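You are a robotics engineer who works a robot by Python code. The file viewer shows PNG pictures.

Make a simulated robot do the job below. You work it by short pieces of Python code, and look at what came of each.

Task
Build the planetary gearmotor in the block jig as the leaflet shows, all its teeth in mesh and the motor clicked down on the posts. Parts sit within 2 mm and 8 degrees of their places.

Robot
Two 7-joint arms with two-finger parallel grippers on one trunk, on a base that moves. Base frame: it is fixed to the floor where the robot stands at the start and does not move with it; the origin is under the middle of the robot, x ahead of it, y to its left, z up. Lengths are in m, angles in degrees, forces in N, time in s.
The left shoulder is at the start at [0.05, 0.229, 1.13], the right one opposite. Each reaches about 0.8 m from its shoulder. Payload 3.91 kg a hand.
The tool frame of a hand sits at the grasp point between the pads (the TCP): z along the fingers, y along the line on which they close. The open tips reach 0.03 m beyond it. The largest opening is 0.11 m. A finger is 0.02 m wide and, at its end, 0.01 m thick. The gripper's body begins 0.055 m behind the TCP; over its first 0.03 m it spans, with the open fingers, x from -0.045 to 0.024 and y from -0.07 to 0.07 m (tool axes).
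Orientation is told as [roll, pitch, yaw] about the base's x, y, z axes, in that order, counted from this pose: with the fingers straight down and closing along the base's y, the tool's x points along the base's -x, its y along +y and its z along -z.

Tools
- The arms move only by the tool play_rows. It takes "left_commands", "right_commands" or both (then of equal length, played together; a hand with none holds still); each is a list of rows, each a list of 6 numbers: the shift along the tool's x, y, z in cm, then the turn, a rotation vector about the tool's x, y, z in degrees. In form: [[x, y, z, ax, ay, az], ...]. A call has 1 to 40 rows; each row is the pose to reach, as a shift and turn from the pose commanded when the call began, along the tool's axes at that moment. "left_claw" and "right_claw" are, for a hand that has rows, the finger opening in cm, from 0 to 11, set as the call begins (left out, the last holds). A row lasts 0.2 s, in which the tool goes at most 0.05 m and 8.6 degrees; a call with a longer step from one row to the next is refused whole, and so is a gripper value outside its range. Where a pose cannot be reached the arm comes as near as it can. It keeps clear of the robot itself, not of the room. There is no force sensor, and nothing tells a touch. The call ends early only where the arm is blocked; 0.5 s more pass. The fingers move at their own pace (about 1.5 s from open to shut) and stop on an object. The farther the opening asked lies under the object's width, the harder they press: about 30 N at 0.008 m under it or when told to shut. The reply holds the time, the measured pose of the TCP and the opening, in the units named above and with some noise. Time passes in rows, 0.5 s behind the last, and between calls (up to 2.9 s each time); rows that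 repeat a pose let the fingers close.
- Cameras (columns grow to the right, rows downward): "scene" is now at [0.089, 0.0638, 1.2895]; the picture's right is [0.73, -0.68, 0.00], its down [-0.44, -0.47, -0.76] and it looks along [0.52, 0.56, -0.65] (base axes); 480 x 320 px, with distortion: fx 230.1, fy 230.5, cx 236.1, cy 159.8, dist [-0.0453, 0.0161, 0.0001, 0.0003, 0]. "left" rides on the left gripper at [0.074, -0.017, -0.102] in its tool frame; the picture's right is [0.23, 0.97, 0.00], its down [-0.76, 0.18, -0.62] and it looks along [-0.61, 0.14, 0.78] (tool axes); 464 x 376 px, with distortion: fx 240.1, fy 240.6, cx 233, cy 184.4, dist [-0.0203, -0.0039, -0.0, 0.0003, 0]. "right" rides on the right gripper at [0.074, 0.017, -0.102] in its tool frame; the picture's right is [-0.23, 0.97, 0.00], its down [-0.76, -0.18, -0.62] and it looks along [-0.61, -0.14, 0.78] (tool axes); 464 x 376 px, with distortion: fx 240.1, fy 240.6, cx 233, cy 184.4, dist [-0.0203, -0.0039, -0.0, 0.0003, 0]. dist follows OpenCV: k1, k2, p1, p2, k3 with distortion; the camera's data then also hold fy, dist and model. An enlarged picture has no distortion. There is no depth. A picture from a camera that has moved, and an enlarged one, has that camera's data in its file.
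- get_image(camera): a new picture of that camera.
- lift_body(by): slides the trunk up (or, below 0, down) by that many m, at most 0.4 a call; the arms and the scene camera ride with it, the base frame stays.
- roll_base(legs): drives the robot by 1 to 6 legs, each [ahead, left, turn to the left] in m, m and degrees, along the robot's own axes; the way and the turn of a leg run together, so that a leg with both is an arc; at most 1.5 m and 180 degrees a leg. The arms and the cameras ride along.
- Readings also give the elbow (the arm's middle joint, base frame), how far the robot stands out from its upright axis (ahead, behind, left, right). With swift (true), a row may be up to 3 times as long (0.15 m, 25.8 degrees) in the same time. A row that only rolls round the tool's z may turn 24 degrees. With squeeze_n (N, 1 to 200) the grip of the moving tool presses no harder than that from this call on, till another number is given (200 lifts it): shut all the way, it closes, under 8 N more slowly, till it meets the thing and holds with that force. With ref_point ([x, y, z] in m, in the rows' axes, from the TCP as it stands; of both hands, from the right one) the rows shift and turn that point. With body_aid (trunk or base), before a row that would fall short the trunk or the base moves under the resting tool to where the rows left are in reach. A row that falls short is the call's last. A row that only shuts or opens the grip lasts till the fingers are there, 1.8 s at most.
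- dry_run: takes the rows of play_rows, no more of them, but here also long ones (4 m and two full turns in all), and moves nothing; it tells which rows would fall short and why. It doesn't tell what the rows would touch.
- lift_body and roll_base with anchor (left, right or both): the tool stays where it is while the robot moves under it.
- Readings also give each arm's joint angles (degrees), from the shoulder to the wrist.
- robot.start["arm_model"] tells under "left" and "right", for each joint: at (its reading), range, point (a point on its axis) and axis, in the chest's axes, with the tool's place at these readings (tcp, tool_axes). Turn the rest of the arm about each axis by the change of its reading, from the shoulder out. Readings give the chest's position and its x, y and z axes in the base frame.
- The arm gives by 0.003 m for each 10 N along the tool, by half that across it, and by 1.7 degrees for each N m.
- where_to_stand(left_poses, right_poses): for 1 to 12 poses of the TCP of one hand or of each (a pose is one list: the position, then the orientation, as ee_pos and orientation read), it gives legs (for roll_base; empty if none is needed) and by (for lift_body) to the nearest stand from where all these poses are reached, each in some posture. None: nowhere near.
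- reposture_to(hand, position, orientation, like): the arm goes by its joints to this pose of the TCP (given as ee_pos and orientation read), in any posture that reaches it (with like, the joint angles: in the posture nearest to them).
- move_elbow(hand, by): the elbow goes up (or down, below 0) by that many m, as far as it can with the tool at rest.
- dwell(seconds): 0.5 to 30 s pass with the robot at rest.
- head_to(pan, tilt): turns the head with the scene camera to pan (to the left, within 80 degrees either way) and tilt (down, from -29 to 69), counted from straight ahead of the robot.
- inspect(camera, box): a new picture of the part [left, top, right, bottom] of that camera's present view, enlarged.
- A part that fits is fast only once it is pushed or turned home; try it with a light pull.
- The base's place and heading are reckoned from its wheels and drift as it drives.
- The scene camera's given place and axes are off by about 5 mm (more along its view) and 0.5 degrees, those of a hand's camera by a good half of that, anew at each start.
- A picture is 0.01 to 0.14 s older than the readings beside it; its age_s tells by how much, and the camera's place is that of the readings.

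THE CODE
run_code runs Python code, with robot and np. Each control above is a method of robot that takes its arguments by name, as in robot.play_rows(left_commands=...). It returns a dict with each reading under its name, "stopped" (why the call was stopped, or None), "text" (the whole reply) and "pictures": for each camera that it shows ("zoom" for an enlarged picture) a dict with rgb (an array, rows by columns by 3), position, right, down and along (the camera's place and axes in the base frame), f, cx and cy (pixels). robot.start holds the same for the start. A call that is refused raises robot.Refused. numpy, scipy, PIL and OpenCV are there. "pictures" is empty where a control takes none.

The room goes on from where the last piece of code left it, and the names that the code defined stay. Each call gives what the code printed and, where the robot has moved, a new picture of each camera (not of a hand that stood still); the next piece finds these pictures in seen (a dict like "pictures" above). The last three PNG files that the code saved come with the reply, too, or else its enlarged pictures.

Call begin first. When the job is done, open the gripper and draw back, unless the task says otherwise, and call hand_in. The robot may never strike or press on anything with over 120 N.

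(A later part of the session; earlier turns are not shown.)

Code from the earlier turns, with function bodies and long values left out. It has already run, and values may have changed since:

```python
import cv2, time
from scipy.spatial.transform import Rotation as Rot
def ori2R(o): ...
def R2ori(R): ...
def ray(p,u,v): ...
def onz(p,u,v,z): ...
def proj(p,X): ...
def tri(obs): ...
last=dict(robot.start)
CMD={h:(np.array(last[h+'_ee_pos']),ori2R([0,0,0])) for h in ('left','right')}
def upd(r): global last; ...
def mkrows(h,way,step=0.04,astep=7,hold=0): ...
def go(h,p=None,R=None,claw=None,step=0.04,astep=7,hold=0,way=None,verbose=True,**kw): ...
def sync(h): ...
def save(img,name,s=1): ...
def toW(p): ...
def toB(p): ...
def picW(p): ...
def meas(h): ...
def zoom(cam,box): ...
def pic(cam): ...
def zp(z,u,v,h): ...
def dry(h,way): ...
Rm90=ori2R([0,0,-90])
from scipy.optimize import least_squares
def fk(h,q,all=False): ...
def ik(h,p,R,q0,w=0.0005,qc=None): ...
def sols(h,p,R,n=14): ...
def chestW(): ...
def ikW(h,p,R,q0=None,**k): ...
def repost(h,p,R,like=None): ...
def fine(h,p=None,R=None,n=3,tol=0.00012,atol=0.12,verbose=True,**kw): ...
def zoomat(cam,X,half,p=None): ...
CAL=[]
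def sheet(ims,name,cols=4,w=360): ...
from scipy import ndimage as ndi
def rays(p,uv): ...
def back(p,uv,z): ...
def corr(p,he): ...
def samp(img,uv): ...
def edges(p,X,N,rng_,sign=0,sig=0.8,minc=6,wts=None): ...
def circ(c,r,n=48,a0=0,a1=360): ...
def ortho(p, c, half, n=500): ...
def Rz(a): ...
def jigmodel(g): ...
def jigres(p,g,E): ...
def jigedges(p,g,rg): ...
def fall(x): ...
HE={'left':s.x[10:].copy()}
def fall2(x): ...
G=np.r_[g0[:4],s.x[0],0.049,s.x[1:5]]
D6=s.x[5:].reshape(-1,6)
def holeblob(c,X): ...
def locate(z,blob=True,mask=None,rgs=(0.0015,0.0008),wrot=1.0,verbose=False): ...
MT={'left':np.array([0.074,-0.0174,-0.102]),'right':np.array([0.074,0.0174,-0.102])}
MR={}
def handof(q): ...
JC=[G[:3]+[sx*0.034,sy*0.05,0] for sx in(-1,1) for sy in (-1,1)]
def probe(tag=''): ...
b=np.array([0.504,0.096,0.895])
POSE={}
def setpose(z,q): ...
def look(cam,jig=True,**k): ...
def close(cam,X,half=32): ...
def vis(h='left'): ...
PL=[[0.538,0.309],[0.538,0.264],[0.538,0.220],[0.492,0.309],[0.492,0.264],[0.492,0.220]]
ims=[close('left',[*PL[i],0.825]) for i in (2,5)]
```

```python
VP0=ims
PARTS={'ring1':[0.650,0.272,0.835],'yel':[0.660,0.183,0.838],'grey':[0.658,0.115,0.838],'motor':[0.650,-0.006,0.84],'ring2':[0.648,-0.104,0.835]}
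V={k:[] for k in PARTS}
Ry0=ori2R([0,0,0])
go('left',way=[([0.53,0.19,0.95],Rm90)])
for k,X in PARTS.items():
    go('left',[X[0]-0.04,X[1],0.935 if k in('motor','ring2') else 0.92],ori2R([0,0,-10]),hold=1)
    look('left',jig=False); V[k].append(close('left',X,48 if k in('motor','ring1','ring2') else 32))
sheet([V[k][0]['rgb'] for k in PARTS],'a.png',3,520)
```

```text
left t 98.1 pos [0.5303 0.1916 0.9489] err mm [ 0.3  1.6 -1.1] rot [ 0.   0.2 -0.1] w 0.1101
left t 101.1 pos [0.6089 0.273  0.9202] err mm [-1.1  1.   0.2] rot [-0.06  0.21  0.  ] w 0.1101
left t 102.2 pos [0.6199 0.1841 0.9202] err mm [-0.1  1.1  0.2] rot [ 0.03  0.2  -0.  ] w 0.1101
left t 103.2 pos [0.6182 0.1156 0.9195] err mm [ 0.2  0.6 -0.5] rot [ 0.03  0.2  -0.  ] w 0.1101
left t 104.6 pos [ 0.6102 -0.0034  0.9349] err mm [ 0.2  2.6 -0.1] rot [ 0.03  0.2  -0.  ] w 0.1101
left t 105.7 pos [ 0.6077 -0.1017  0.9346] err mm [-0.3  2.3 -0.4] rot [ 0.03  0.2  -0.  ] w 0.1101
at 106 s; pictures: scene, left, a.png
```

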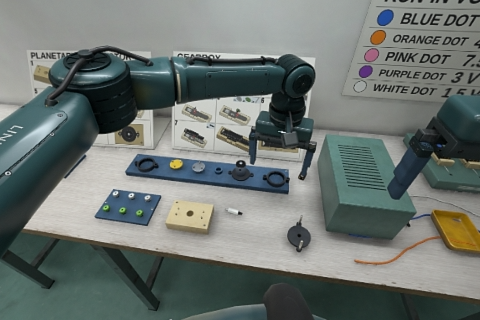

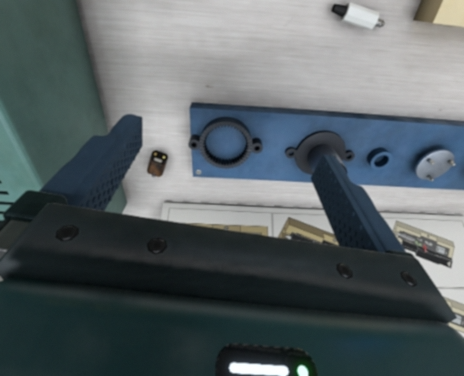

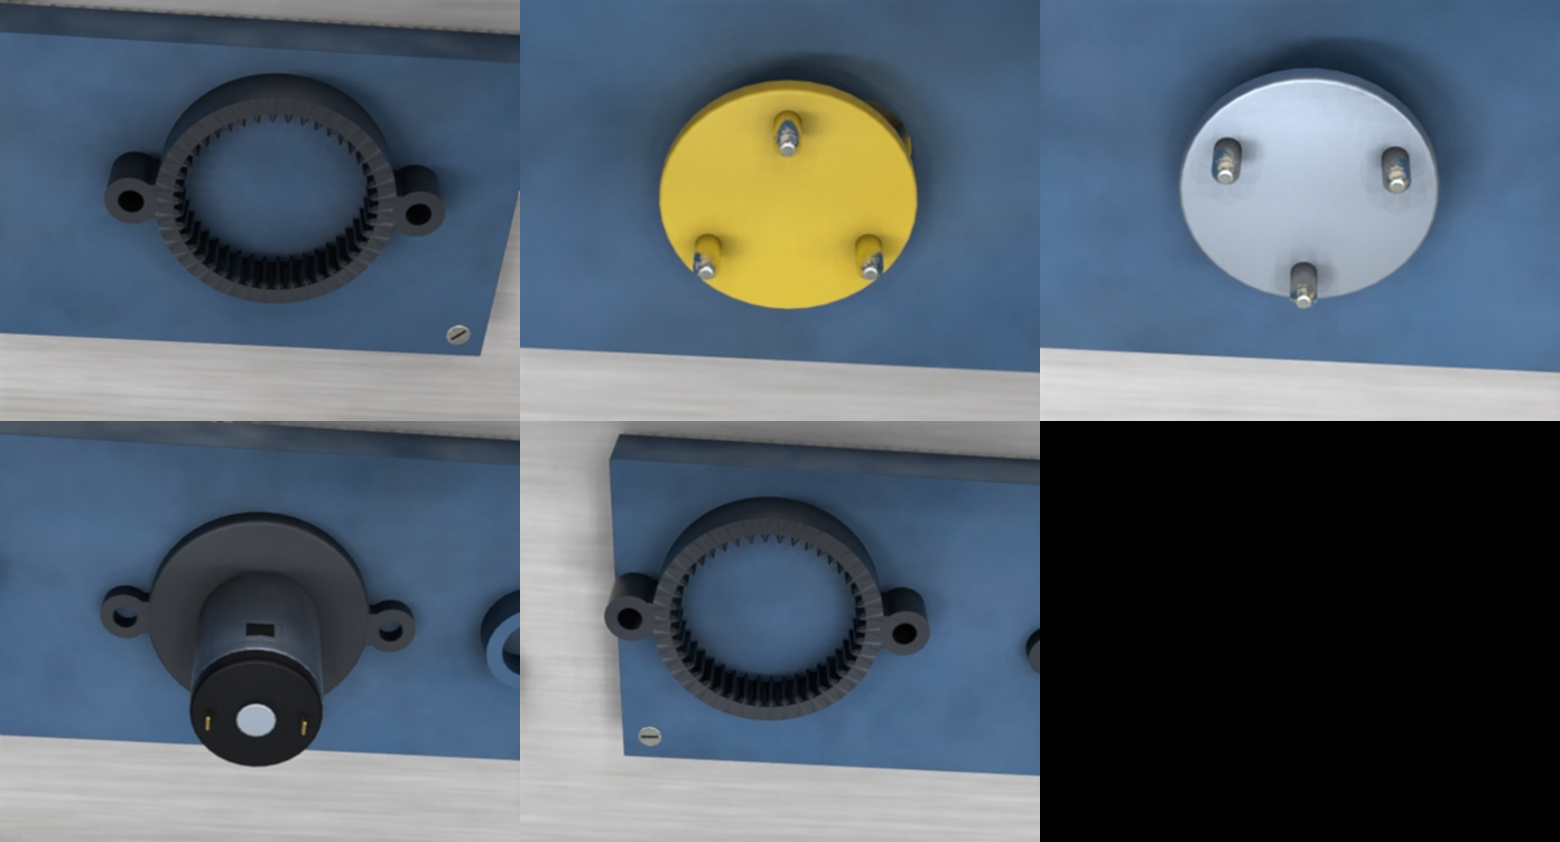

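```python
PARTS['plate']=[0.497,-0.164,0.82]; V['plate']=[]
go('left',[0.485,-0.135,0.935],ori2R([0,0,-10]),hold=1)
look('left',jig=False); V['plate'].append(close('left',PARTS['plate'],55))
go('left',[0.49,-0.15,0.92],ori2R([0,0,-90]),hold=1)
look('left',jig=False); V['plate'].append(close('left',PARTS['plate'],55))
go('left',[0.52,-0.12,0.95],ori2R([0,0,-80]))
for k in ['ring2','motor','grey','yel','ring1']:
    X=PARTS[k]
    go('left',[X[0]-0.025,X[1]+0.01,0.94],ori2R([0,0,-80]),hold=1)
    look('left',jig=False); V[k].append(close('left',X,48 if k in('motor','ring1','ring2') else 32))
sheet([V[k][1]['rgb'] for k in PARTS]+[V['plate'][0]['rgb']],'a.png',3,520)
```

```text
left t 106.9 pos [ 0.4838 -0.133   0.9349] err mm [-1.2  2.  -0.1] rot [ 0.02  0.1  -0.  ] w 0.1101
left t 109.8 pos [ 0.4907 -0.1481  0.92  ] err mm [ 0.7  1.9 -0. ] rot [0.4 0.3 0. ] w 0.1101
left t 110.7 pos [ 0.5203 -0.1191  0.9484] err mm [ 0.3  0.9 -1.6] rot [0.14 0.33 0.  ] w 0.1101
left t 112.0 pos [ 0.6242 -0.0935  0.9378] err mm [ 1.2  0.5 -2.2] rot [0.14 0.33 0.1 ] w 0.1101
left t 113.2 pos [0.6247 0.0056 0.9398] err mm [-0.3  1.6 -0.2] rot [0.16 0.23 0.1 ] w 0.1101
left t 114.4 pos [0.6328 0.1263 0.9384] err mm [-0.2  1.3 -1.6] rot [0.16 0.23 0.1 ] w 0.1101
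left t 115.4 pos [0.637  0.1945 0.9389] err mm [ 2.   1.5 -1.1] rot [0.14 0.33 0.1 ] w 0.1101
left t 116.5 pos [0.6257 0.2845 0.9387] err mm [ 0.7  2.5 -1.3] rot [0.16 0.23 0.1 ] w 0.1101
at 116 s; pictures: scene, left, a.png
```

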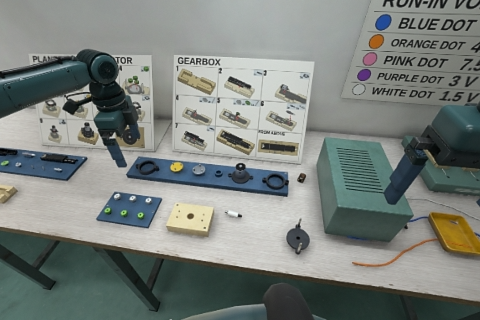

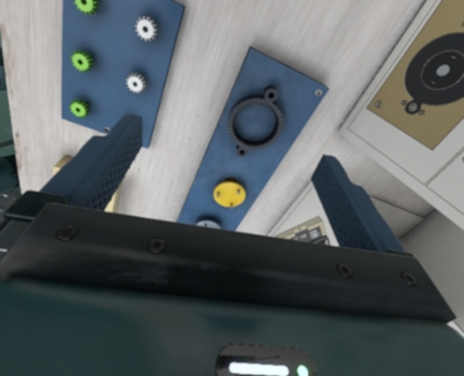

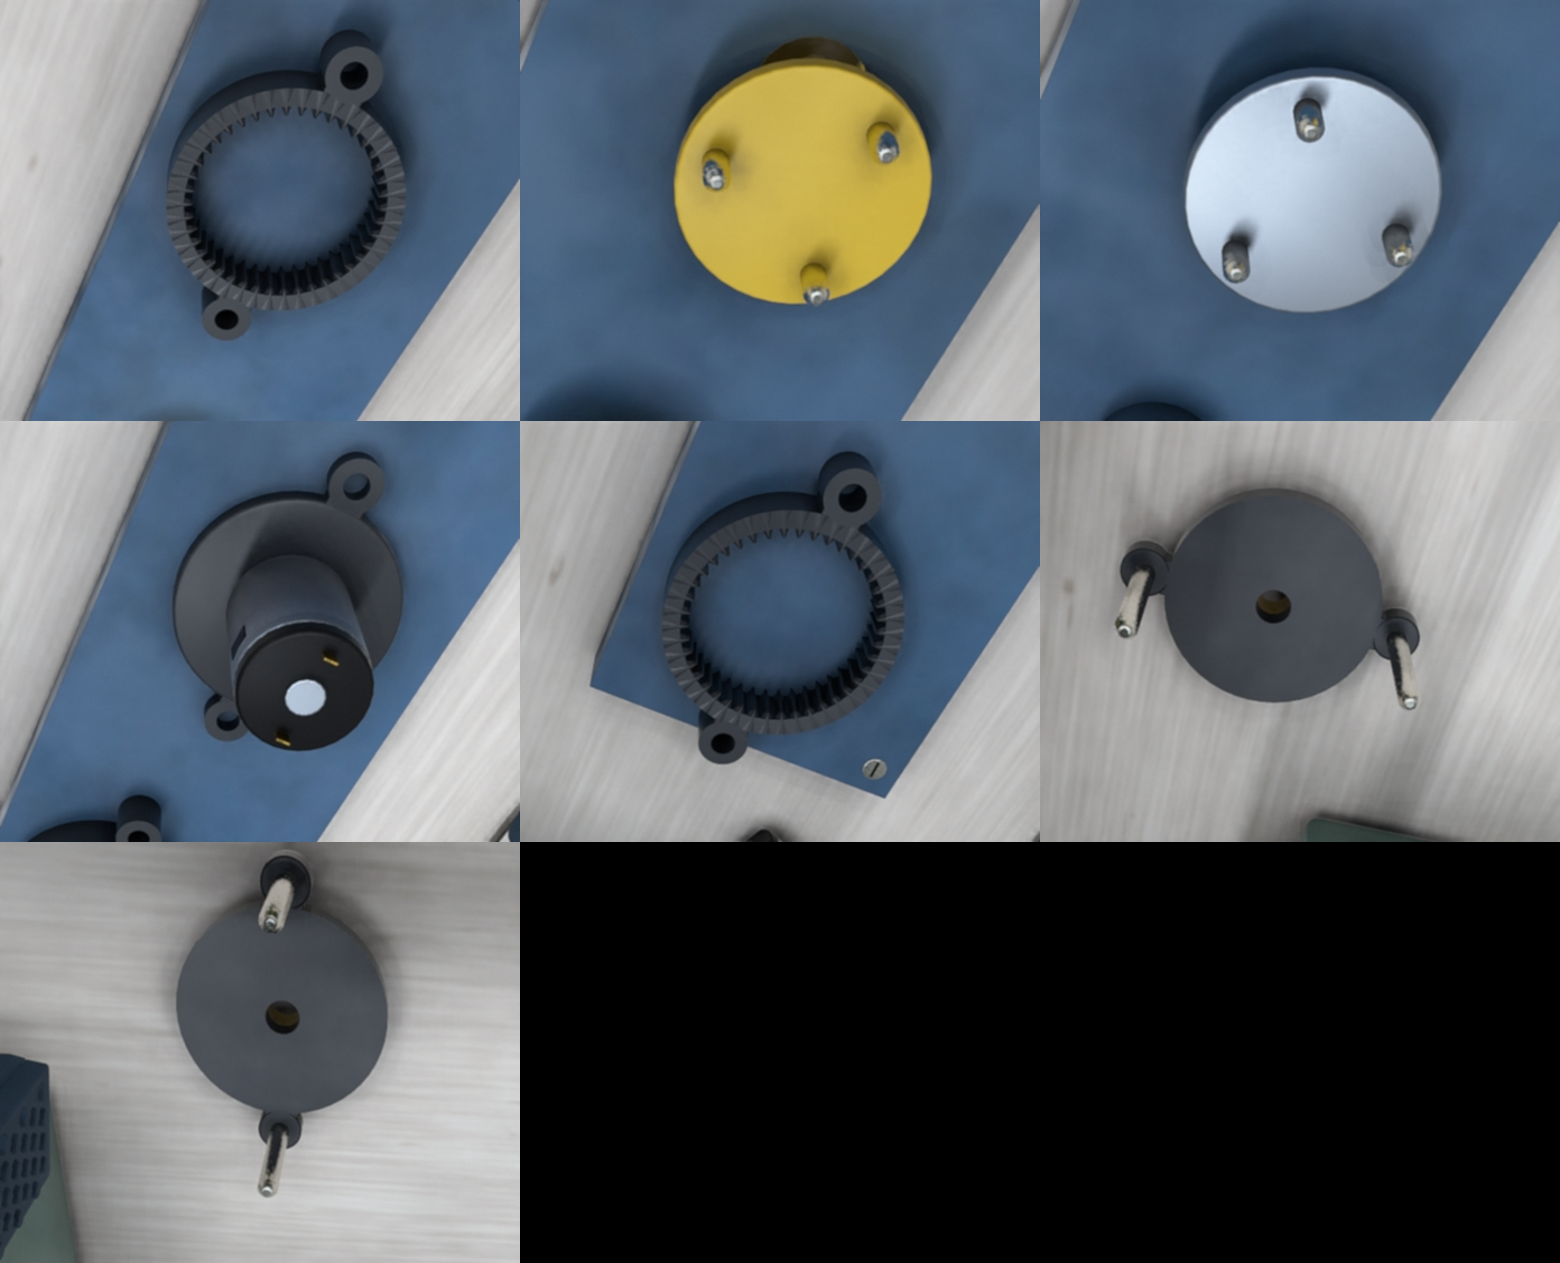

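```python
def sp(k,i,u,v,cell,w=520):
    z=V[k][i]; H,W=z['rgb'].shape[:2]; h=int(w*376/464)
    return (z,(u-cell[0]*w+0.5)*W/w-0.5,(v-cell[1]*h+0.5)*H/h-0.5)
def T(name,*o):
    X,r=tri(o); print(name,np.round(X*1000,1),np.round(np.array(r)*1000,2)); return X
T('plate hole',sp('plate',1,1273,606,(2,1)),sp('plate',0,283,1017,(0,2)))
T('plate post near',sp('plate',1,1125,630,(2,1)),sp('plate',0,272,924,(0,2)))
T('plate post far',sp('plate',1,1410,704,(2,1)),sp('plate',0,267,1190,(0,2)))
T('r1 L',sp('ring1',0,419,214,(0,0)),sp('ring1',1,354,75,(0,0)))
T('r1 R',sp('ring1',0,131,201,(0,0)),sp('ring1',1,226,319,(0,0)))
T('r2 L',sp('ring2',0,904,633,(1,1)),sp('ring2',1,852,497,(1,1)))
T('r2 R',sp('ring2',0,630,618,(1,1)),sp('ring2',1,722,743,(1,1)))
T('m L',sp('motor',0,391,628,(0,1)),sp('motor',1,356,484,(0,1)))
T('m R',sp('motor',0,125,614,(0,1)),sp('motor',1,227,720,(0,1)))
T('m top',sp('motor',0,256,720,(0,1)),sp('motor',1,305,697,(0,1)))
T('y1',sp('yel',0,787,150,(1,0)),sp('yel',1,713,181,(1,0)))
T('y2',sp('yel',0,871,272,(1,0)),sp('yel',1,886,154,(1,0)))
T('y3',sp('yel',0,706,271,(1,0)),sp('yel',1,817,297,(1,0)))
T('g1',sp('grey',0,1397,186,(2,0)),sp('grey',1,1309,132,(2,0)))
T('g2',sp('grey',0,1225,176,(2,0)),sp('grey',1,1236,273,(2,0)))
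T('g3',sp('grey',0,1303,301,(2,0)),sp('grey',1,1402,258,(2,0)))
go('left',[0.54,0.25,0.94],Rm90)
R=ori2R([0,-32,-35]); p=[0.565,0.235,0.895]
print(ikW('left',p,R))
go('left',p,R,hold=1)
look('left',jig=False)
ims=[close('left',PARTS[k],32) for k in ('yel','grey','motor','ring1')]
for k,i in zip(('yel','grey','motor','ring1'),ims): V[k].append(i)
sheet([i['rgb'] for i in ims],'a.png',2,700)
```

```text
plate hole [ 488.6 -159.3  818.1] [1.1 1.1]
plate post near [ 458.4 -157.8  849.9] [1.02 1.02]
plate post far [ 519.  -160.9  849.5] [1.19 1.19]
r1 L [654.8 305.4 828.5] [1.62 1.62]
r1 R [655.  243.1 828.1] [1.52 1.52]
r2 L [650.6 -75.1 826.8] [0.43 0.43]
r2 R [ 650.1 -137.7  826.6] [0.43 0.43]
m L [658.5  24.5 821.9] [0.22 0.22]
m R [658.2 -37.7 821.4] [0.18 0.18]
m top [658.4  -6.4 861.7] [0.05 0.05]
y1 [649.4 184.  839.7] [0.21 0.21]
y2 [669.2 196.6 838.9] [0.01 0.01]
y3 [670.6 173.4 838.6] [0.1 0.1]
g1 [652.7 127.3 840.6] [0.99 0.99]
g2 [652.7 104.2 839.9] [1.02 1.02]
g3 [673.1 115.5 839.8] [1.1 1.1]
left t 117.5 pos [0.5414 0.2533 0.9404] err mm [1.4 3.3 0.4] rot [-0.2 -0.   0.2] w 0.1101
(array([ 43.3066,  72.5894, -53.3963, 110.5022,  75.8194, -54.4062,  -1.2729]), np.float64(3.922851185631608e-07), np.float64(33.497831553640566))
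left t 119.7 pos [0.5658 0.238  0.8952] err mm [0.8 3.  0.2] rot [ 0.2  -0.02  0.21] w 0.1101
at 120 s; pictures: scene, left, a.png
```

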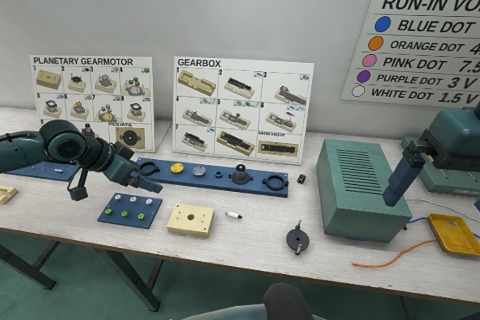

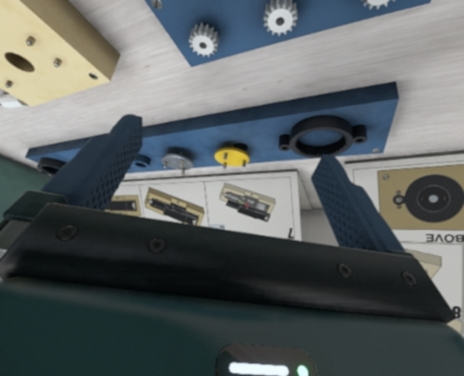

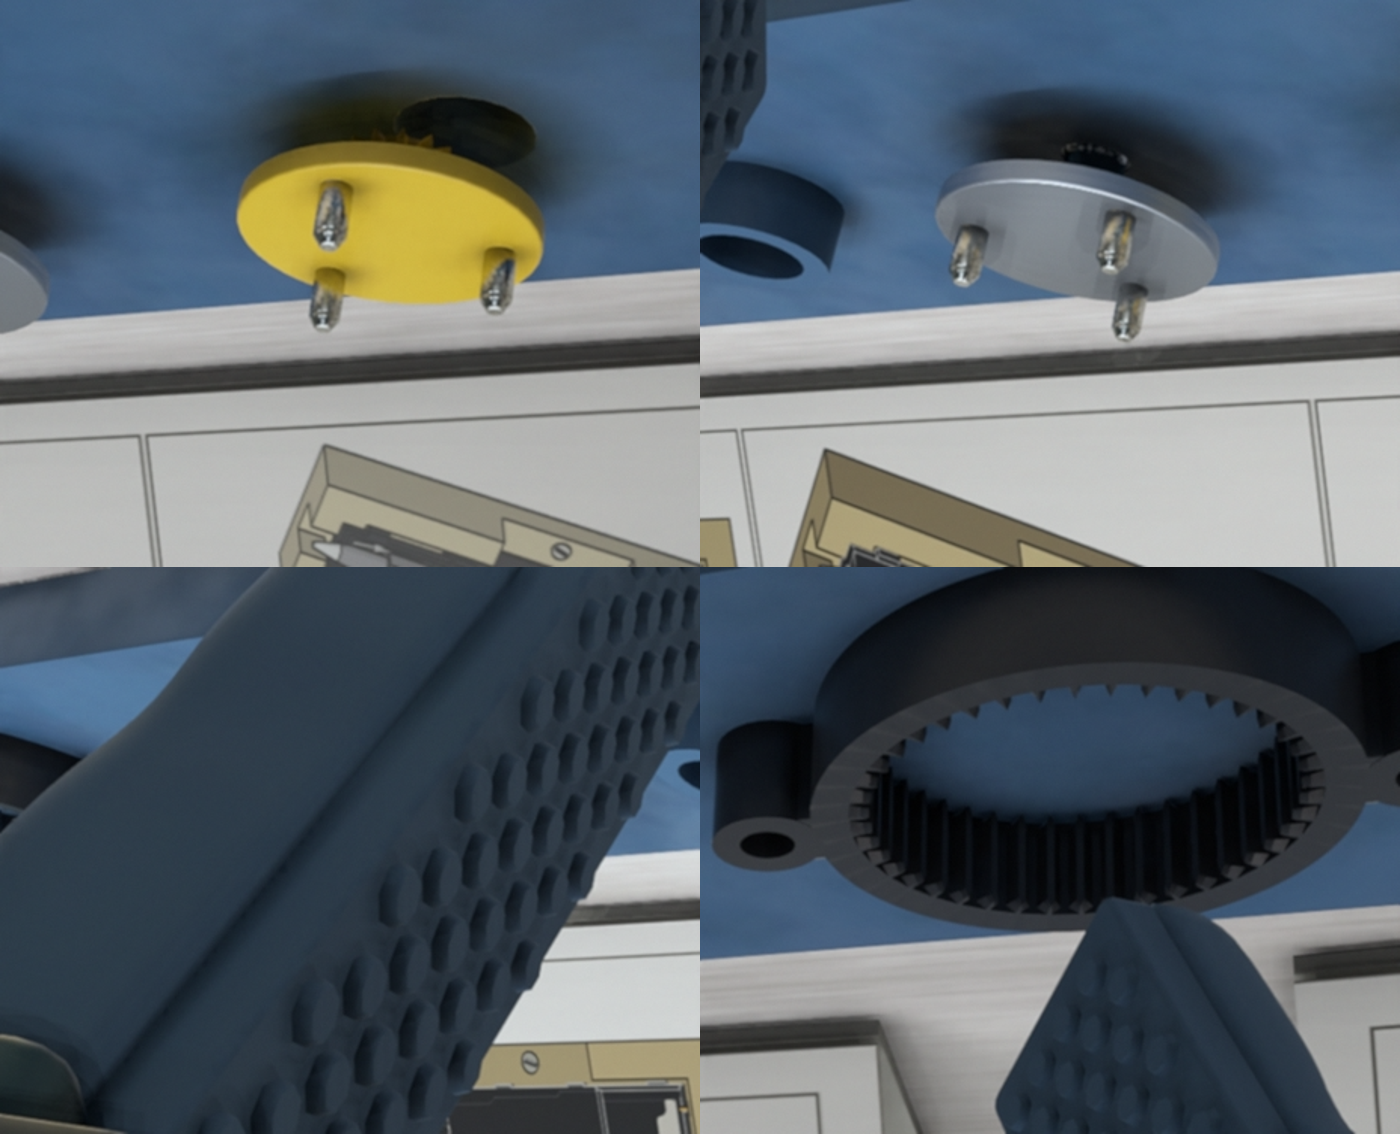

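```python
go('left',[0.53,0.20,0.93],Rm90)
QS=[locate(c) for c in CAL]
def Cof(p):
    U,_,Vt=np.linalg.svd(np.c_[p['right'],p['down'],p['along']]); return U@Vt
def hres(x):
    o=[]
    for c,q in zip(CAL,QS):
        cc=corr(c,x[:6]); Ry_=Rot.from_rotvec(x[9:12]).as_matrix()
        pq=G[:3]+x[6:9]+Ry_@(q['position']-G[:3])*(1+x[12])
        hp=c['hand'][0]+c['hand'][1]@MT['left']+Cof(c)@x[:3]
        o+=list((pq-cc['position'])/0.0007)+list((pq-hp)/0.0007)+list(Rot.from_matrix(Ry_@Cof(q)@Cof(cc).T).as_rotvec()/0.002)
    return np.r_[o,x[:3]/0.003,x[9:11]/0.003]
s=least_squares(hres,np.zeros(13),x_scale=1e-3); cov=np.linalg.inv(s.jac.T@s.jac)
print(np.round(s.x*1000,2),'\n',np.round(np.sqrt(np.diag(cov))*1000,2),np.std(s.fun))
Robs=ori2R([0,-30,90]); pobs=np.array([0.504,-0.045,0.885])
c,Rc=chestW()
for q,m,e in sols('right',Rc.T@(pobs-c),Rc.T@Robs): print(np.round(q),round(m),e)
print(last['right_joint angles'])
```

```text
left t 121.9 pos [0.5297 0.2021 0.9312] err mm [-0.3  2.1  1.2] rot [ 0.2 -0.1 -0. ] w 0.1101
[-0.14 -2.11  1.05 -0.16  1.13  4.    0.49 -0.31 -4.62  0.45  1.07 -2.29 11.87] 
 [0.33 0.59 1.13 0.79 2.01 2.43 0.26 0.26 0.97 0.76 0.76 3.04 5.22] 0.9022573957077287
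[ 66.  26. -80. 103.  77. -65. -17.] 41 [ 0.3137 -0.3481 -0.1132]
[  56.   24.  -68.  103. -109.   74.  160.] 12 [ 0.2957 -0.3357 -0.1575]
[101.2, 60.1, -76.7, 127.2, -71.1, 104.6, -109.8]
at 122 s; pictures: scene, left
```

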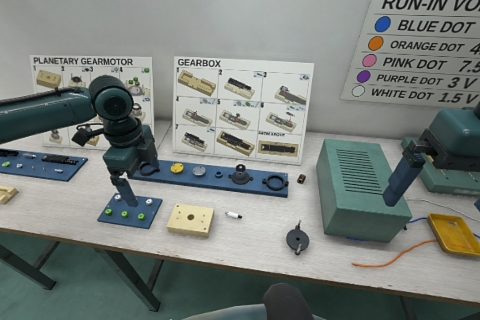

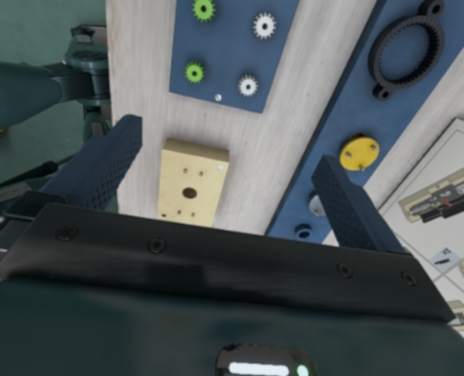

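```python
x=s.x.copy(); sc=1+x[12]
G[:3]+=x[6:9]; G[3]+=np.degrees(x[11]); G[4:]*=sc; HE['left']=x[:6].copy(); HE['right']=np.zeros(6)
JC=[G[:3]+[sx*0.034,sy*0.05,0] for sx in(-1,1) for sy in (-1,1)]
print(G)
S=pic('scene')
pr=pic('right'); mp,mR=meas('right'); U,_,Vt=np.linalg.svd(mR.T@Cof(pr)); MR['right']=U@Vt
MR['right']=MR['left']*np.array([[-1,1,1],[1,-1,-1],[-1,1,1]]); print(MR['right'],U@Vt)
p1=pobs+[-0.04,-0.05,0.13]
q,e,m=ikW('right',p1,Robs,[85,26,-90,103,85,-65,-17]); print(q,e,m)
r=repost('right',p1,Robs,q)
print(toW(last['right_elbow']))
```

```text
[ 0.5046  0.0954  0.8254 -0.6813  0.0337  0.0496  0.0085  0.0261  0.042   0.0027]
[[-0.2274 -0.7616 -0.6068]
 [ 0.9738 -0.1782 -0.1414]
 [-0.0005 -0.6231  0.7822]] [[-0.2271 -0.7637 -0.6043]
 [ 0.9739 -0.1779 -0.1411]
 [ 0.0002 -0.6206  0.7841]]
[ 85.4768  37.9292 -79.2864 119.2453  95.4753 -69.0085  -9.3656] 1.0597481458078135e-06 24.754656127377814
[ 0.4649 -0.0949  1.0151] [  0.  -30.   89.8] [85.6, 38.1, -78.5, 119.4, 95.8, -69.6, -9.1]
[ 0.3969 -0.4787  1.1311]
at 127 s; pictures: scene, right
```

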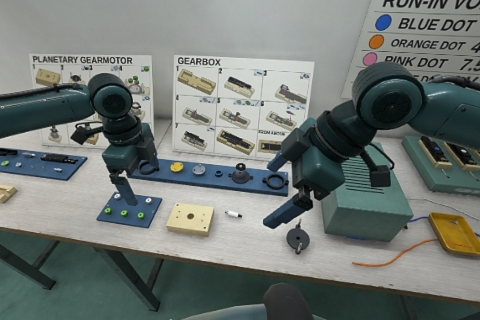

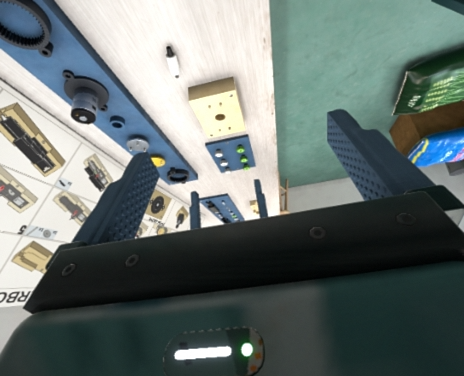

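```python
Robs=ori2R([0,-35,90]); pobs=np.array([0.495,-0.045,0.885])
go('right',pobs,Robs,step=0.025); print(toW(last['right_elbow']))
CMD['left']=(CMD['left'][0]+[0,0.0015,0],CMD['left'][1])
go('left',[0.5046,0.0954,0.895],Rm90,claw=4,hold=4)
look('left',verbose=True); print(vis()[0],R2ori(vis()[1]))
zr=zoomat('right',JC,8); 
save(zr['rgb'],'a.png',2)
```

```text
right t 128.4 pos [ 0.4967 -0.0465  0.8849] err mm [ 1.7 -1.5 -0.1] rot [-0.2   0.08  0.26] w 0.11
[ 0.4078 -0.4409  1.0565]
left t 129.8 pos [0.5074 0.0949 0.8945] err mm [ 2.8 -0.5 -0.5] rot [ 0.3 -0.1  0.3] w 0.0404
locate (0.042, 144) [-0.36 -0.01 -0.83  0.02  0.12 -0.02]
[0.5052 0.0937 0.8939] [  0.1627   0.3297 -89.738 ]
at 130 s; pictures: scene, right, left, a.png
```

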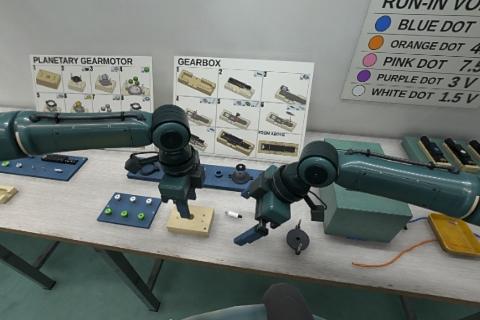

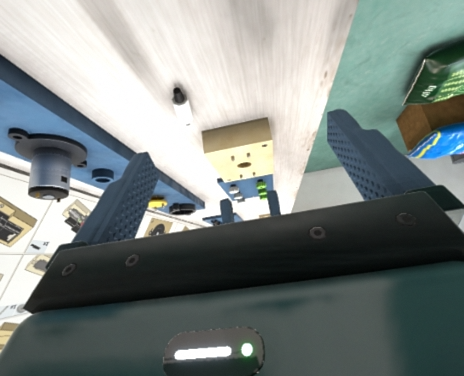

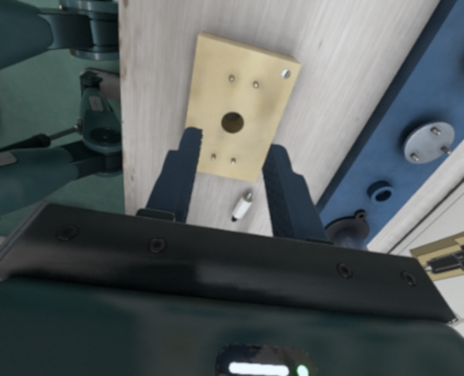

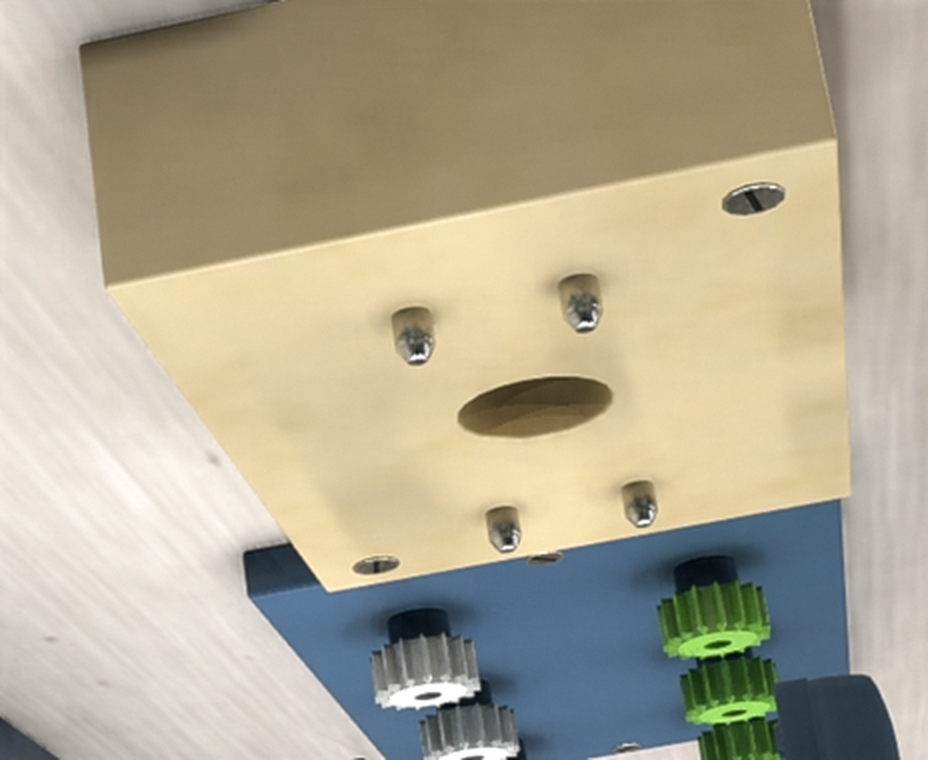

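```python
def holeblob(c,X):
    gI=c['rgb'].astype(float).mean(2); lab,n=ndi.label(ndi.binary_opening(gI<135,iterations=4))
    uv0=proj(c,X)[0]; cm=np.array(ndi.center_of_mass(lab>0,lab,range(1,n+1)))[:,::-1]
    return cm[np.argmin(np.linalg.norm(cm-uv0,axis=1))]
def pnp_pts(z,XU):
    c=corr(z,HE[z['cam']]); X=np.array([a for a,b in XU]); U=np.array([b for a,b in XU],float)
    s=least_squares(lambda x:np.r_[(proj(corr(c,x),X)-U).ravel(),x[3:]*57.3],np.zeros(6),x_scale=1e-3)
    return s.x,s.fun
def jp(x,y,z=0): return G[:3]+Rz(G[3])@np.array([x,y,z])
a,b=G[4:6]
x,f=pnp_pts(zr,[(jp(a,-b),(107/2,287/2)),(jp(-a,-b),(835/2,139/2)),(jp(-a,b),(850/2,495/2)),(jp(a,b),(329/2,591/2)),(jp(0,0),(535/2,406/2))])
print(x,f); HE['right']=x
look('right',blob=False,verbose=True,rgs=(0.001,0.0008),wrot=0.3)
def plane(p,c,ex,ey,hx,hy,res=0.0001):
    # picture of plane through c; ex = picture right, ey = picture up
    gx=np.arange(-hx,hx,res)+res/2; gy=-(np.arange(-hy,hy,res)+res/2); A,B=np.meshgrid(gx,gy)
    X=np.array(c)+A[...,None]*np.array(ex,float)+B[...,None]*np.array(ey,float)
    uv=proj(p,X.reshape(-1,3)).astype(np.float32).reshape(*A.shape,2)
    return cv2.remap(p['rgb'],uv[...,0],uv[...,1],cv2.INTER_CUBIC)
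def grid(img,c,ex,ey,hx,hy,res,step=0.005,gam=1):
    img=np.ascontiguousarray((255*(img/255.)**gam).astype(np.uint8)); H,W=img.shape[:2]; ov=img.copy()
    ex=np.array(ex,float);ey=np.array(ey,float)
    for e,h,ax in((ex,hx,0),(ey,hy,1)):
        k=np.argmax(np.abs(e)); sg=np.sign(e[k]); c0=c[k]-(G[k] if REL else 0)
        for v in np.arange(np.ceil((c0-h)/step),np.floor((c0+h)/step)+1)*step:
            t=(v-c0)*sg/res
            if ax==0:
                u=int(round(W/2+t-.5)); cv2.line(ov,(u,0),(u,H),(255,0,0),1); cv2.putText(img,'%g'%round(v*1000,1),(u+2,12),0,0.4,(255,255,0),1); cv2.putText(ov,'%g'%round(v*1000,1),(u+2,12),0,0.4,(255,255,0),1)
            else:
                w=int(round(H/2-t-.5)); cv2.line(ov,(0,w),(W,w),(255,0,0),1); cv2.putText(img,'%g'%round(v*1000,1),(2,w-2),0,0.4,(255,255,0),1); cv2.putText(ov,'%g'%round(v*1000,1),(2,w-2),0,0.4,(255,255,0),1)
    return cv2.addWeighted(img,0.65,ov,0.35,0)
REL=True
def top(p,c,h=0.03,res=0.0001,step=0.005,gam=1,hy=None):
    a=(np.array(c),[0,-1,0],[1,0,0],h,hy or h,res); return grid(plane(p,*a),*a,step,gam)
def side(p,c,hx=0.03,hy=0.02,res=0.0001,step=0.005,gam=1):
    a=(np.array(c),[1,0,0],[0,0,1],hx,hy,res); return grid(plane(p,*a),*a,step,gam)
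def front(p,c,hx=0.03,hy=0.02,res=0.0001,step=0.005,gam=1):
    a=(np.array(c),[0,-1,0],[0,0,1],hx,hy,res); return grid(plane(p,*a),*a,step,gam)
hp,hR=vis(); tip=hp+hR@[0,0,0.03]; print((tip-G[:3])*1000)
zl=close('left',tip,50); zr=close('right',tip,32)
save(np.hstack([side(zr,tip,0.035,0.025,gam=.6),side(zl,tip,0.035,0.025,gam=.6)]),'a.png')
save(np.hstack([(255*(zl['rgb']/255.)**.6),255*(zr['rgb']/255.)**.6]),'b.png',1.6)
```

```text
[-0.0014  0.0027  0.0022  0.0053 -0.0006  0.0032] [ 0.0122 -0.1419 -0.0813  0.0661  0.0879 -0.1969 -0.1688 -0.0053  0.1515  0.2617  0.304  -0.0318  0.1848]
locate (0.04, 170) [ 0.24 -0.19  1.46 -0.01 -0.01 -0.04]
[ 0.6994 -1.5489 38.4975]
at 130 s; pictures: a.png, b.png
```

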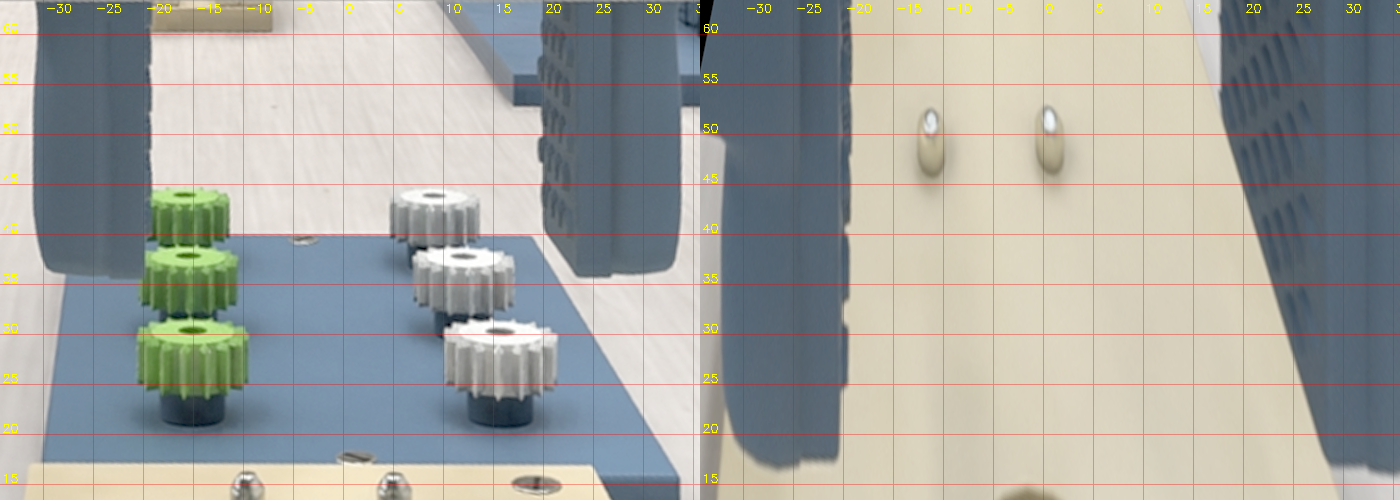

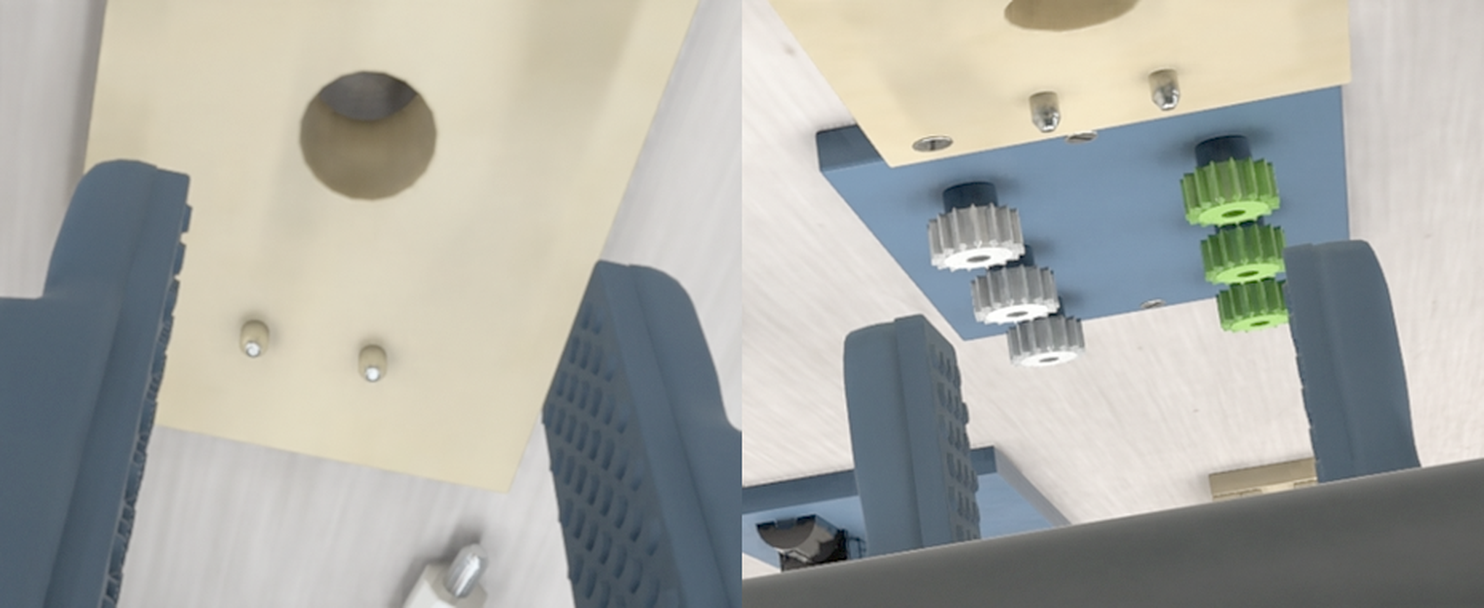

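```python
def L(u,v): return (zl,(u+.5)/1.6-.5,(v+.5)/1.6-.5)
def Rr(u,v): return (zr,(u+.5)/1.6-.5-464,(v+.5)/1.6-.5)
for n,o in [('+x fin, +y corner',(L(597,261),Rr(962,361))),('+x fin, -y corner',(L(542,410),Rr(922,315))),('-x fin +y',(L(189,175),))]:
    if len(o)>1:
        X,r=tri(o); print(n,np.round(hR.T@(X-hp)*1000,2),r)
def overlay(z,sets,s=2,gam=1):
    im=cv2.resize((255*(z['rgb']/255.)**gam).astype(np.uint8),None,fx=s,fy=s,interpolation=cv2.INTER_CUBIC)
    for X,col,closed in sets:
        uv=(proj(z,X)+.5)*s-.5
        if closed is None:
            for u in uv: cv2.circle(im,tuple(np.round(u*16).astype(int)),24,col,-1,cv2.LINE_AA,4)
        else: cv2.polylines(im,[np.round(uv*16).astype(np.int32)],closed,col,1,cv2.LINE_AA,4)
    return im
def pads(hp,hR,w): return [(hp+np.array([[-.01,s*w/2,0],[-.01,s*w/2,.03],[.01,s*w/2,.03],[.01,s*w/2,0]])@hR.T,(255,0,0),False) for s in(1,-1)]
save(np.hstack([overlay(z,pads(hp,hR,0.0404),gam=.6) for z in(zl,zr)]),'a.png')
```

```text
+x fin, +y corner [10.91 20.7  28.82] [np.float64(0.00017486179554200944), np.float64(0.00017486179554197526)]
+x fin, -y corner [-8.84 21.24 30.26] [np.float64(9.643749789102244e-05), np.float64(9.643749789100486e-05)]
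at 130 s; pictures: a.png
```

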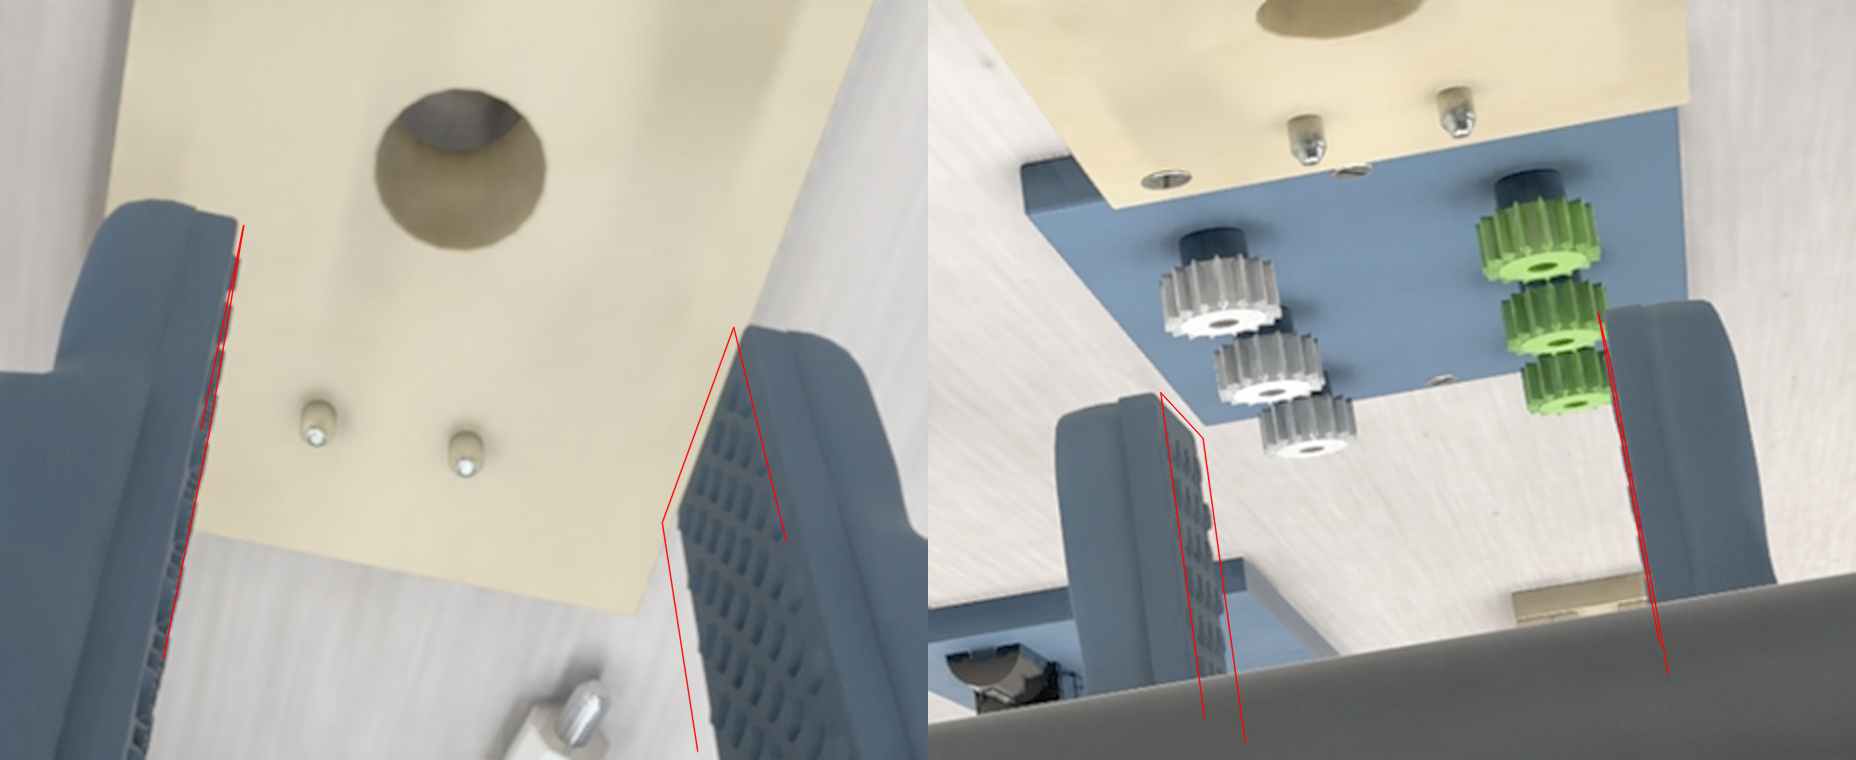

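```python
HE['left'][:3]+=MR['left'].T@np.array([-0.001,-0.00015,0.0003])
dHE=HE['left']-D6.mean(0)
for k in V: V[k]=[corr(z,dHE) for z in V[k]]
def fitcirc(ims,c,r,rgs=(0.002,0.001,0.0006),sign=0,fixr=False,fixz=False,arcs=None,minc=1.5,n=48,wts=None,verbose=True):
    x=np.r_[c,r].astype(float); free=[0,1]+([] if fixz else [2])+([] if fixr else [3])
    for rg in rgs:
        E=[]
        for i,p in enumerate(ims):
            aa=arcs[i] if arcs is not None and arcs[i] is not None else [(0,360)]
            E.append(np.vstack([edges(p,*circ(x[:3],x[3],max(4,int(n*(a1-a0)/360)),a0,a1),rg,sign,minc=minc,wts=wts)[0] for a0,a1 in aa]))
        def f(y):
            xx=x.copy(); xx[free]=y
            return np.concatenate([np.linalg.norm(back(p,e,xx[2])[:,:2]-xx[:2],axis=1)-xx[3] for p,e in zip(ims,E) if len(e)])*1000
        s=least_squares(f,x[free],loss='cauchy',f_scale=0.1,x_scale=1e-3); x[free]=s.x
    if verbose: print('circ',np.round(x[:3]*1000,2),'rel',np.round((x[:3]-G[:3])*1000,2),'r',round(x[3]*1000,2),'res',round(np.median(np.abs(s.fun)),3),len(s.fun))
    return x
ph=T('plate hole',sp('plate',1,1273,606,(2,1)),sp('plate',0,283,1017,(0,2)))
pa=T('plate post near',sp('plate',1,1125,630,(2,1)),sp('plate',0,272,924,(0,2)))
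pb=T('plate post far',sp('plate',1,1410,704,(2,1)),sp('plate',0,267,1190,(0,2)))
r1a=T('r1 L',sp('ring1',0,419,214,(0,0)),sp('ring1',1,354,75,(0,0)))
r1b=T('r1 R',sp('ring1',0,131,201,(0,0)),sp('ring1',1,226,319,(0,0)))
r2a=T('r2 L',sp('ring2',0,904,633,(1,1)),sp('ring2',1,852,497,(1,1)))
r2b=T('r2 R',sp('ring2',0,630,618,(1,1)),sp('ring2',1,722,743,(1,1)))
ma=T('m L',sp('motor',0,391,628,(0,1)),sp('motor',1,356,484,(0,1)))
mb=T('m R',sp('motor',0,125,614,(0,1)),sp('motor',1,227,720,(0,1)))
mt=T('m top',sp('motor',0,256,720,(0,1)),sp('motor',1,305,697,(0,1)))
YP=np.array([T('y1',sp('yel',0,787,150,(1,0)),sp('yel',1,713,181,(1,0))),T('y2',sp('yel',0,871,272,(1,0)),sp('yel',1,886,154,(1,0))),T('y3',sp('yel',0,706,271,(1,0)),sp('yel',1,817,297,(1,0)))])
GP=np.array([T('g1',sp('grey',0,1397,186,(2,0)),sp('grey',1,1309,132,(2,0))),T('g2',sp('grey',0,1225,176,(2,0)),sp('grey',1,1236,273,(2,0))),T('g3',sp('grey',0,1303,301,(2,0)),sp('grey',1,1402,258,(2,0)))])
# side look at planets' heights
for i,X in enumerate([[0.538,0.222,0.823],[0.492,0.222,0.823]]):
    pass
go('right',pobs+[-0.10,-0.17,0.17],Robs)
go('left',[0.5046,0.0954,0.95],Rm90,claw=8)
```

```text
plate hole [ 488.5 -159.3  816.3] [1.04 1.04]
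plate post near [ 458.4 -157.8  848.1] [0.98 0.98]
plate post far [ 518.8 -161.   847.7] [1.13 1.13]
r1 L [654.7 305.1 826.6] [1.54 1.54]
r1 R [654.8 243.  826.3] [1.44 1.44]
r2 L [650.6 -75.4 824.9] [0.51 0.51]
r2 R [ 649.8 -137.8  824.7] [0.51 0.51]
m L [658.4  24.2 820. ] [0.14 0.14]
m R [658.  -37.8 819.6] [0.1 0.1]
m top [658.2  -6.6 859.7] [0.11 0.11]
y1 [649.3 183.9 837.8] [0.27 0.27]
y2 [669.1 196.4 837.1] [0.06 0.06]
y3 [670.4 173.2 836.7] [0.03 0.03]
g1 [652.6 127.1 838.7] [0.93 0.93]
g2 [652.5 104.1 838.1] [0.96 0.96]
g3 [672.9 115.3 838. ] [1.04 1.04]
right t 131.7 pos [ 0.3965 -0.2145  1.0529] err mm [ 1.5  0.5 -2.1] rot [-0.1  -0.08  0.14] w 0.11
left t 132.5 pos [0.5037 0.0954 0.9493] err mm [-0.9  0.  -0.7] rot [0.3 0.  0.3] w 0.0803
at 132 s; pictures: scene, right, left
```

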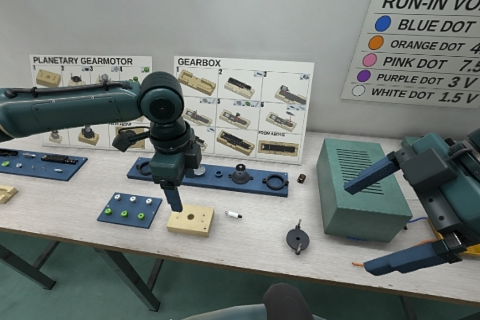

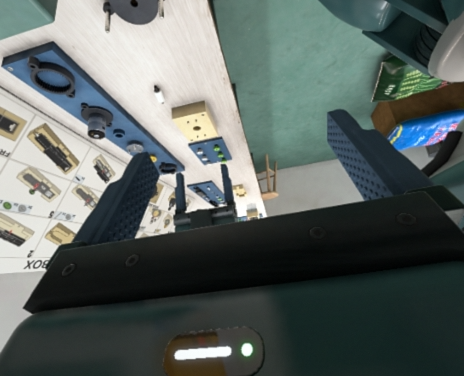

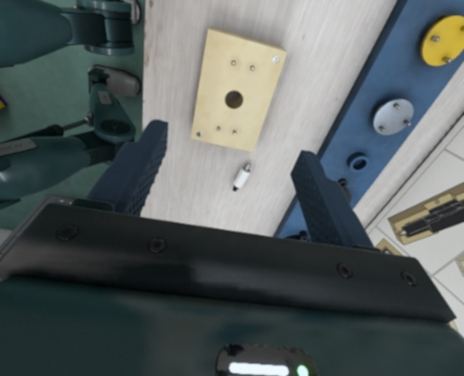

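```python
ppark=np.array([0.40,-0.40,1.09]); print(ikW('right',ppark,Robs))
go('right',ppark,Robs)
go('left',[0.4886,-0.1594,0.93],ori2R([0,0,-3]))
go('left',[0.4886,-0.1594,0.875],ori2R([0,0,-3]),step=0.02)
look('left',jig=False); hp,hR=vis(); print(hp,R2ori(hR))
z=close('left',ph,62); V['plate'].append(z)
x=fitcirc(V['plate'],ph,0.025,rgs=(0.003,0.002),sign=1)
for z_ in V['plate']: fitcirc([z_],ph,0.0255,rgs=(0.003,0.001),fixz=True,sign=1)
save(overlay(z,[(circ(x[:3],x[3])[0],(255,0,0),True),(np.array([pa,pb,ph]),(0,255,0),None)],gam=.7),'a.png')
```

```text
(array([ 53.5653,  98.3122, -37.5059, 119.407 , 133.9921, -85.9681, -63.0241]), np.float64(1.6933236263498901e-06), np.float64(24.592963779466686))
right t 134.1 pos [ 0.3992 -0.4008  1.089 ] err mm [-0.8 -0.8 -1. ] rot [ 0.1  -0.25  0.03] w 0.11
left t 137.2 pos [ 0.4878 -0.158   0.9292] err mm [-0.8  1.4 -0.8] rot [0.12 0.29 0.2 ] w 0.0803
left t 138.2 pos [ 0.488  -0.1587  0.873 ] err mm [-0.6  0.7 -2. ] rot [0.02 0.3  0.  ] w 0.0803
[ 0.4893 -0.1583  0.8743] [ 0.0477  0.2603 -3.0445]
circ [ 489.35 -160.22  812.98] rel [ -15.25 -255.61  -12.39] r 25.89 res 0.543 135
circ [ 487.6  -158.83  816.35] rel [ -16.99 -254.22   -9.03] r 25.34 res 0.042 40
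circ [ 489.   -159.41  816.35] rel [ -15.6  -254.8    -9.03] r 26.03 res 0.131 44
circ [ 487.81 -160.48  816.35] rel [ -16.79 -255.88   -9.03] r 25.34 res 0.013 44
at 138 s; pictures: scene, right, left, a.png
```

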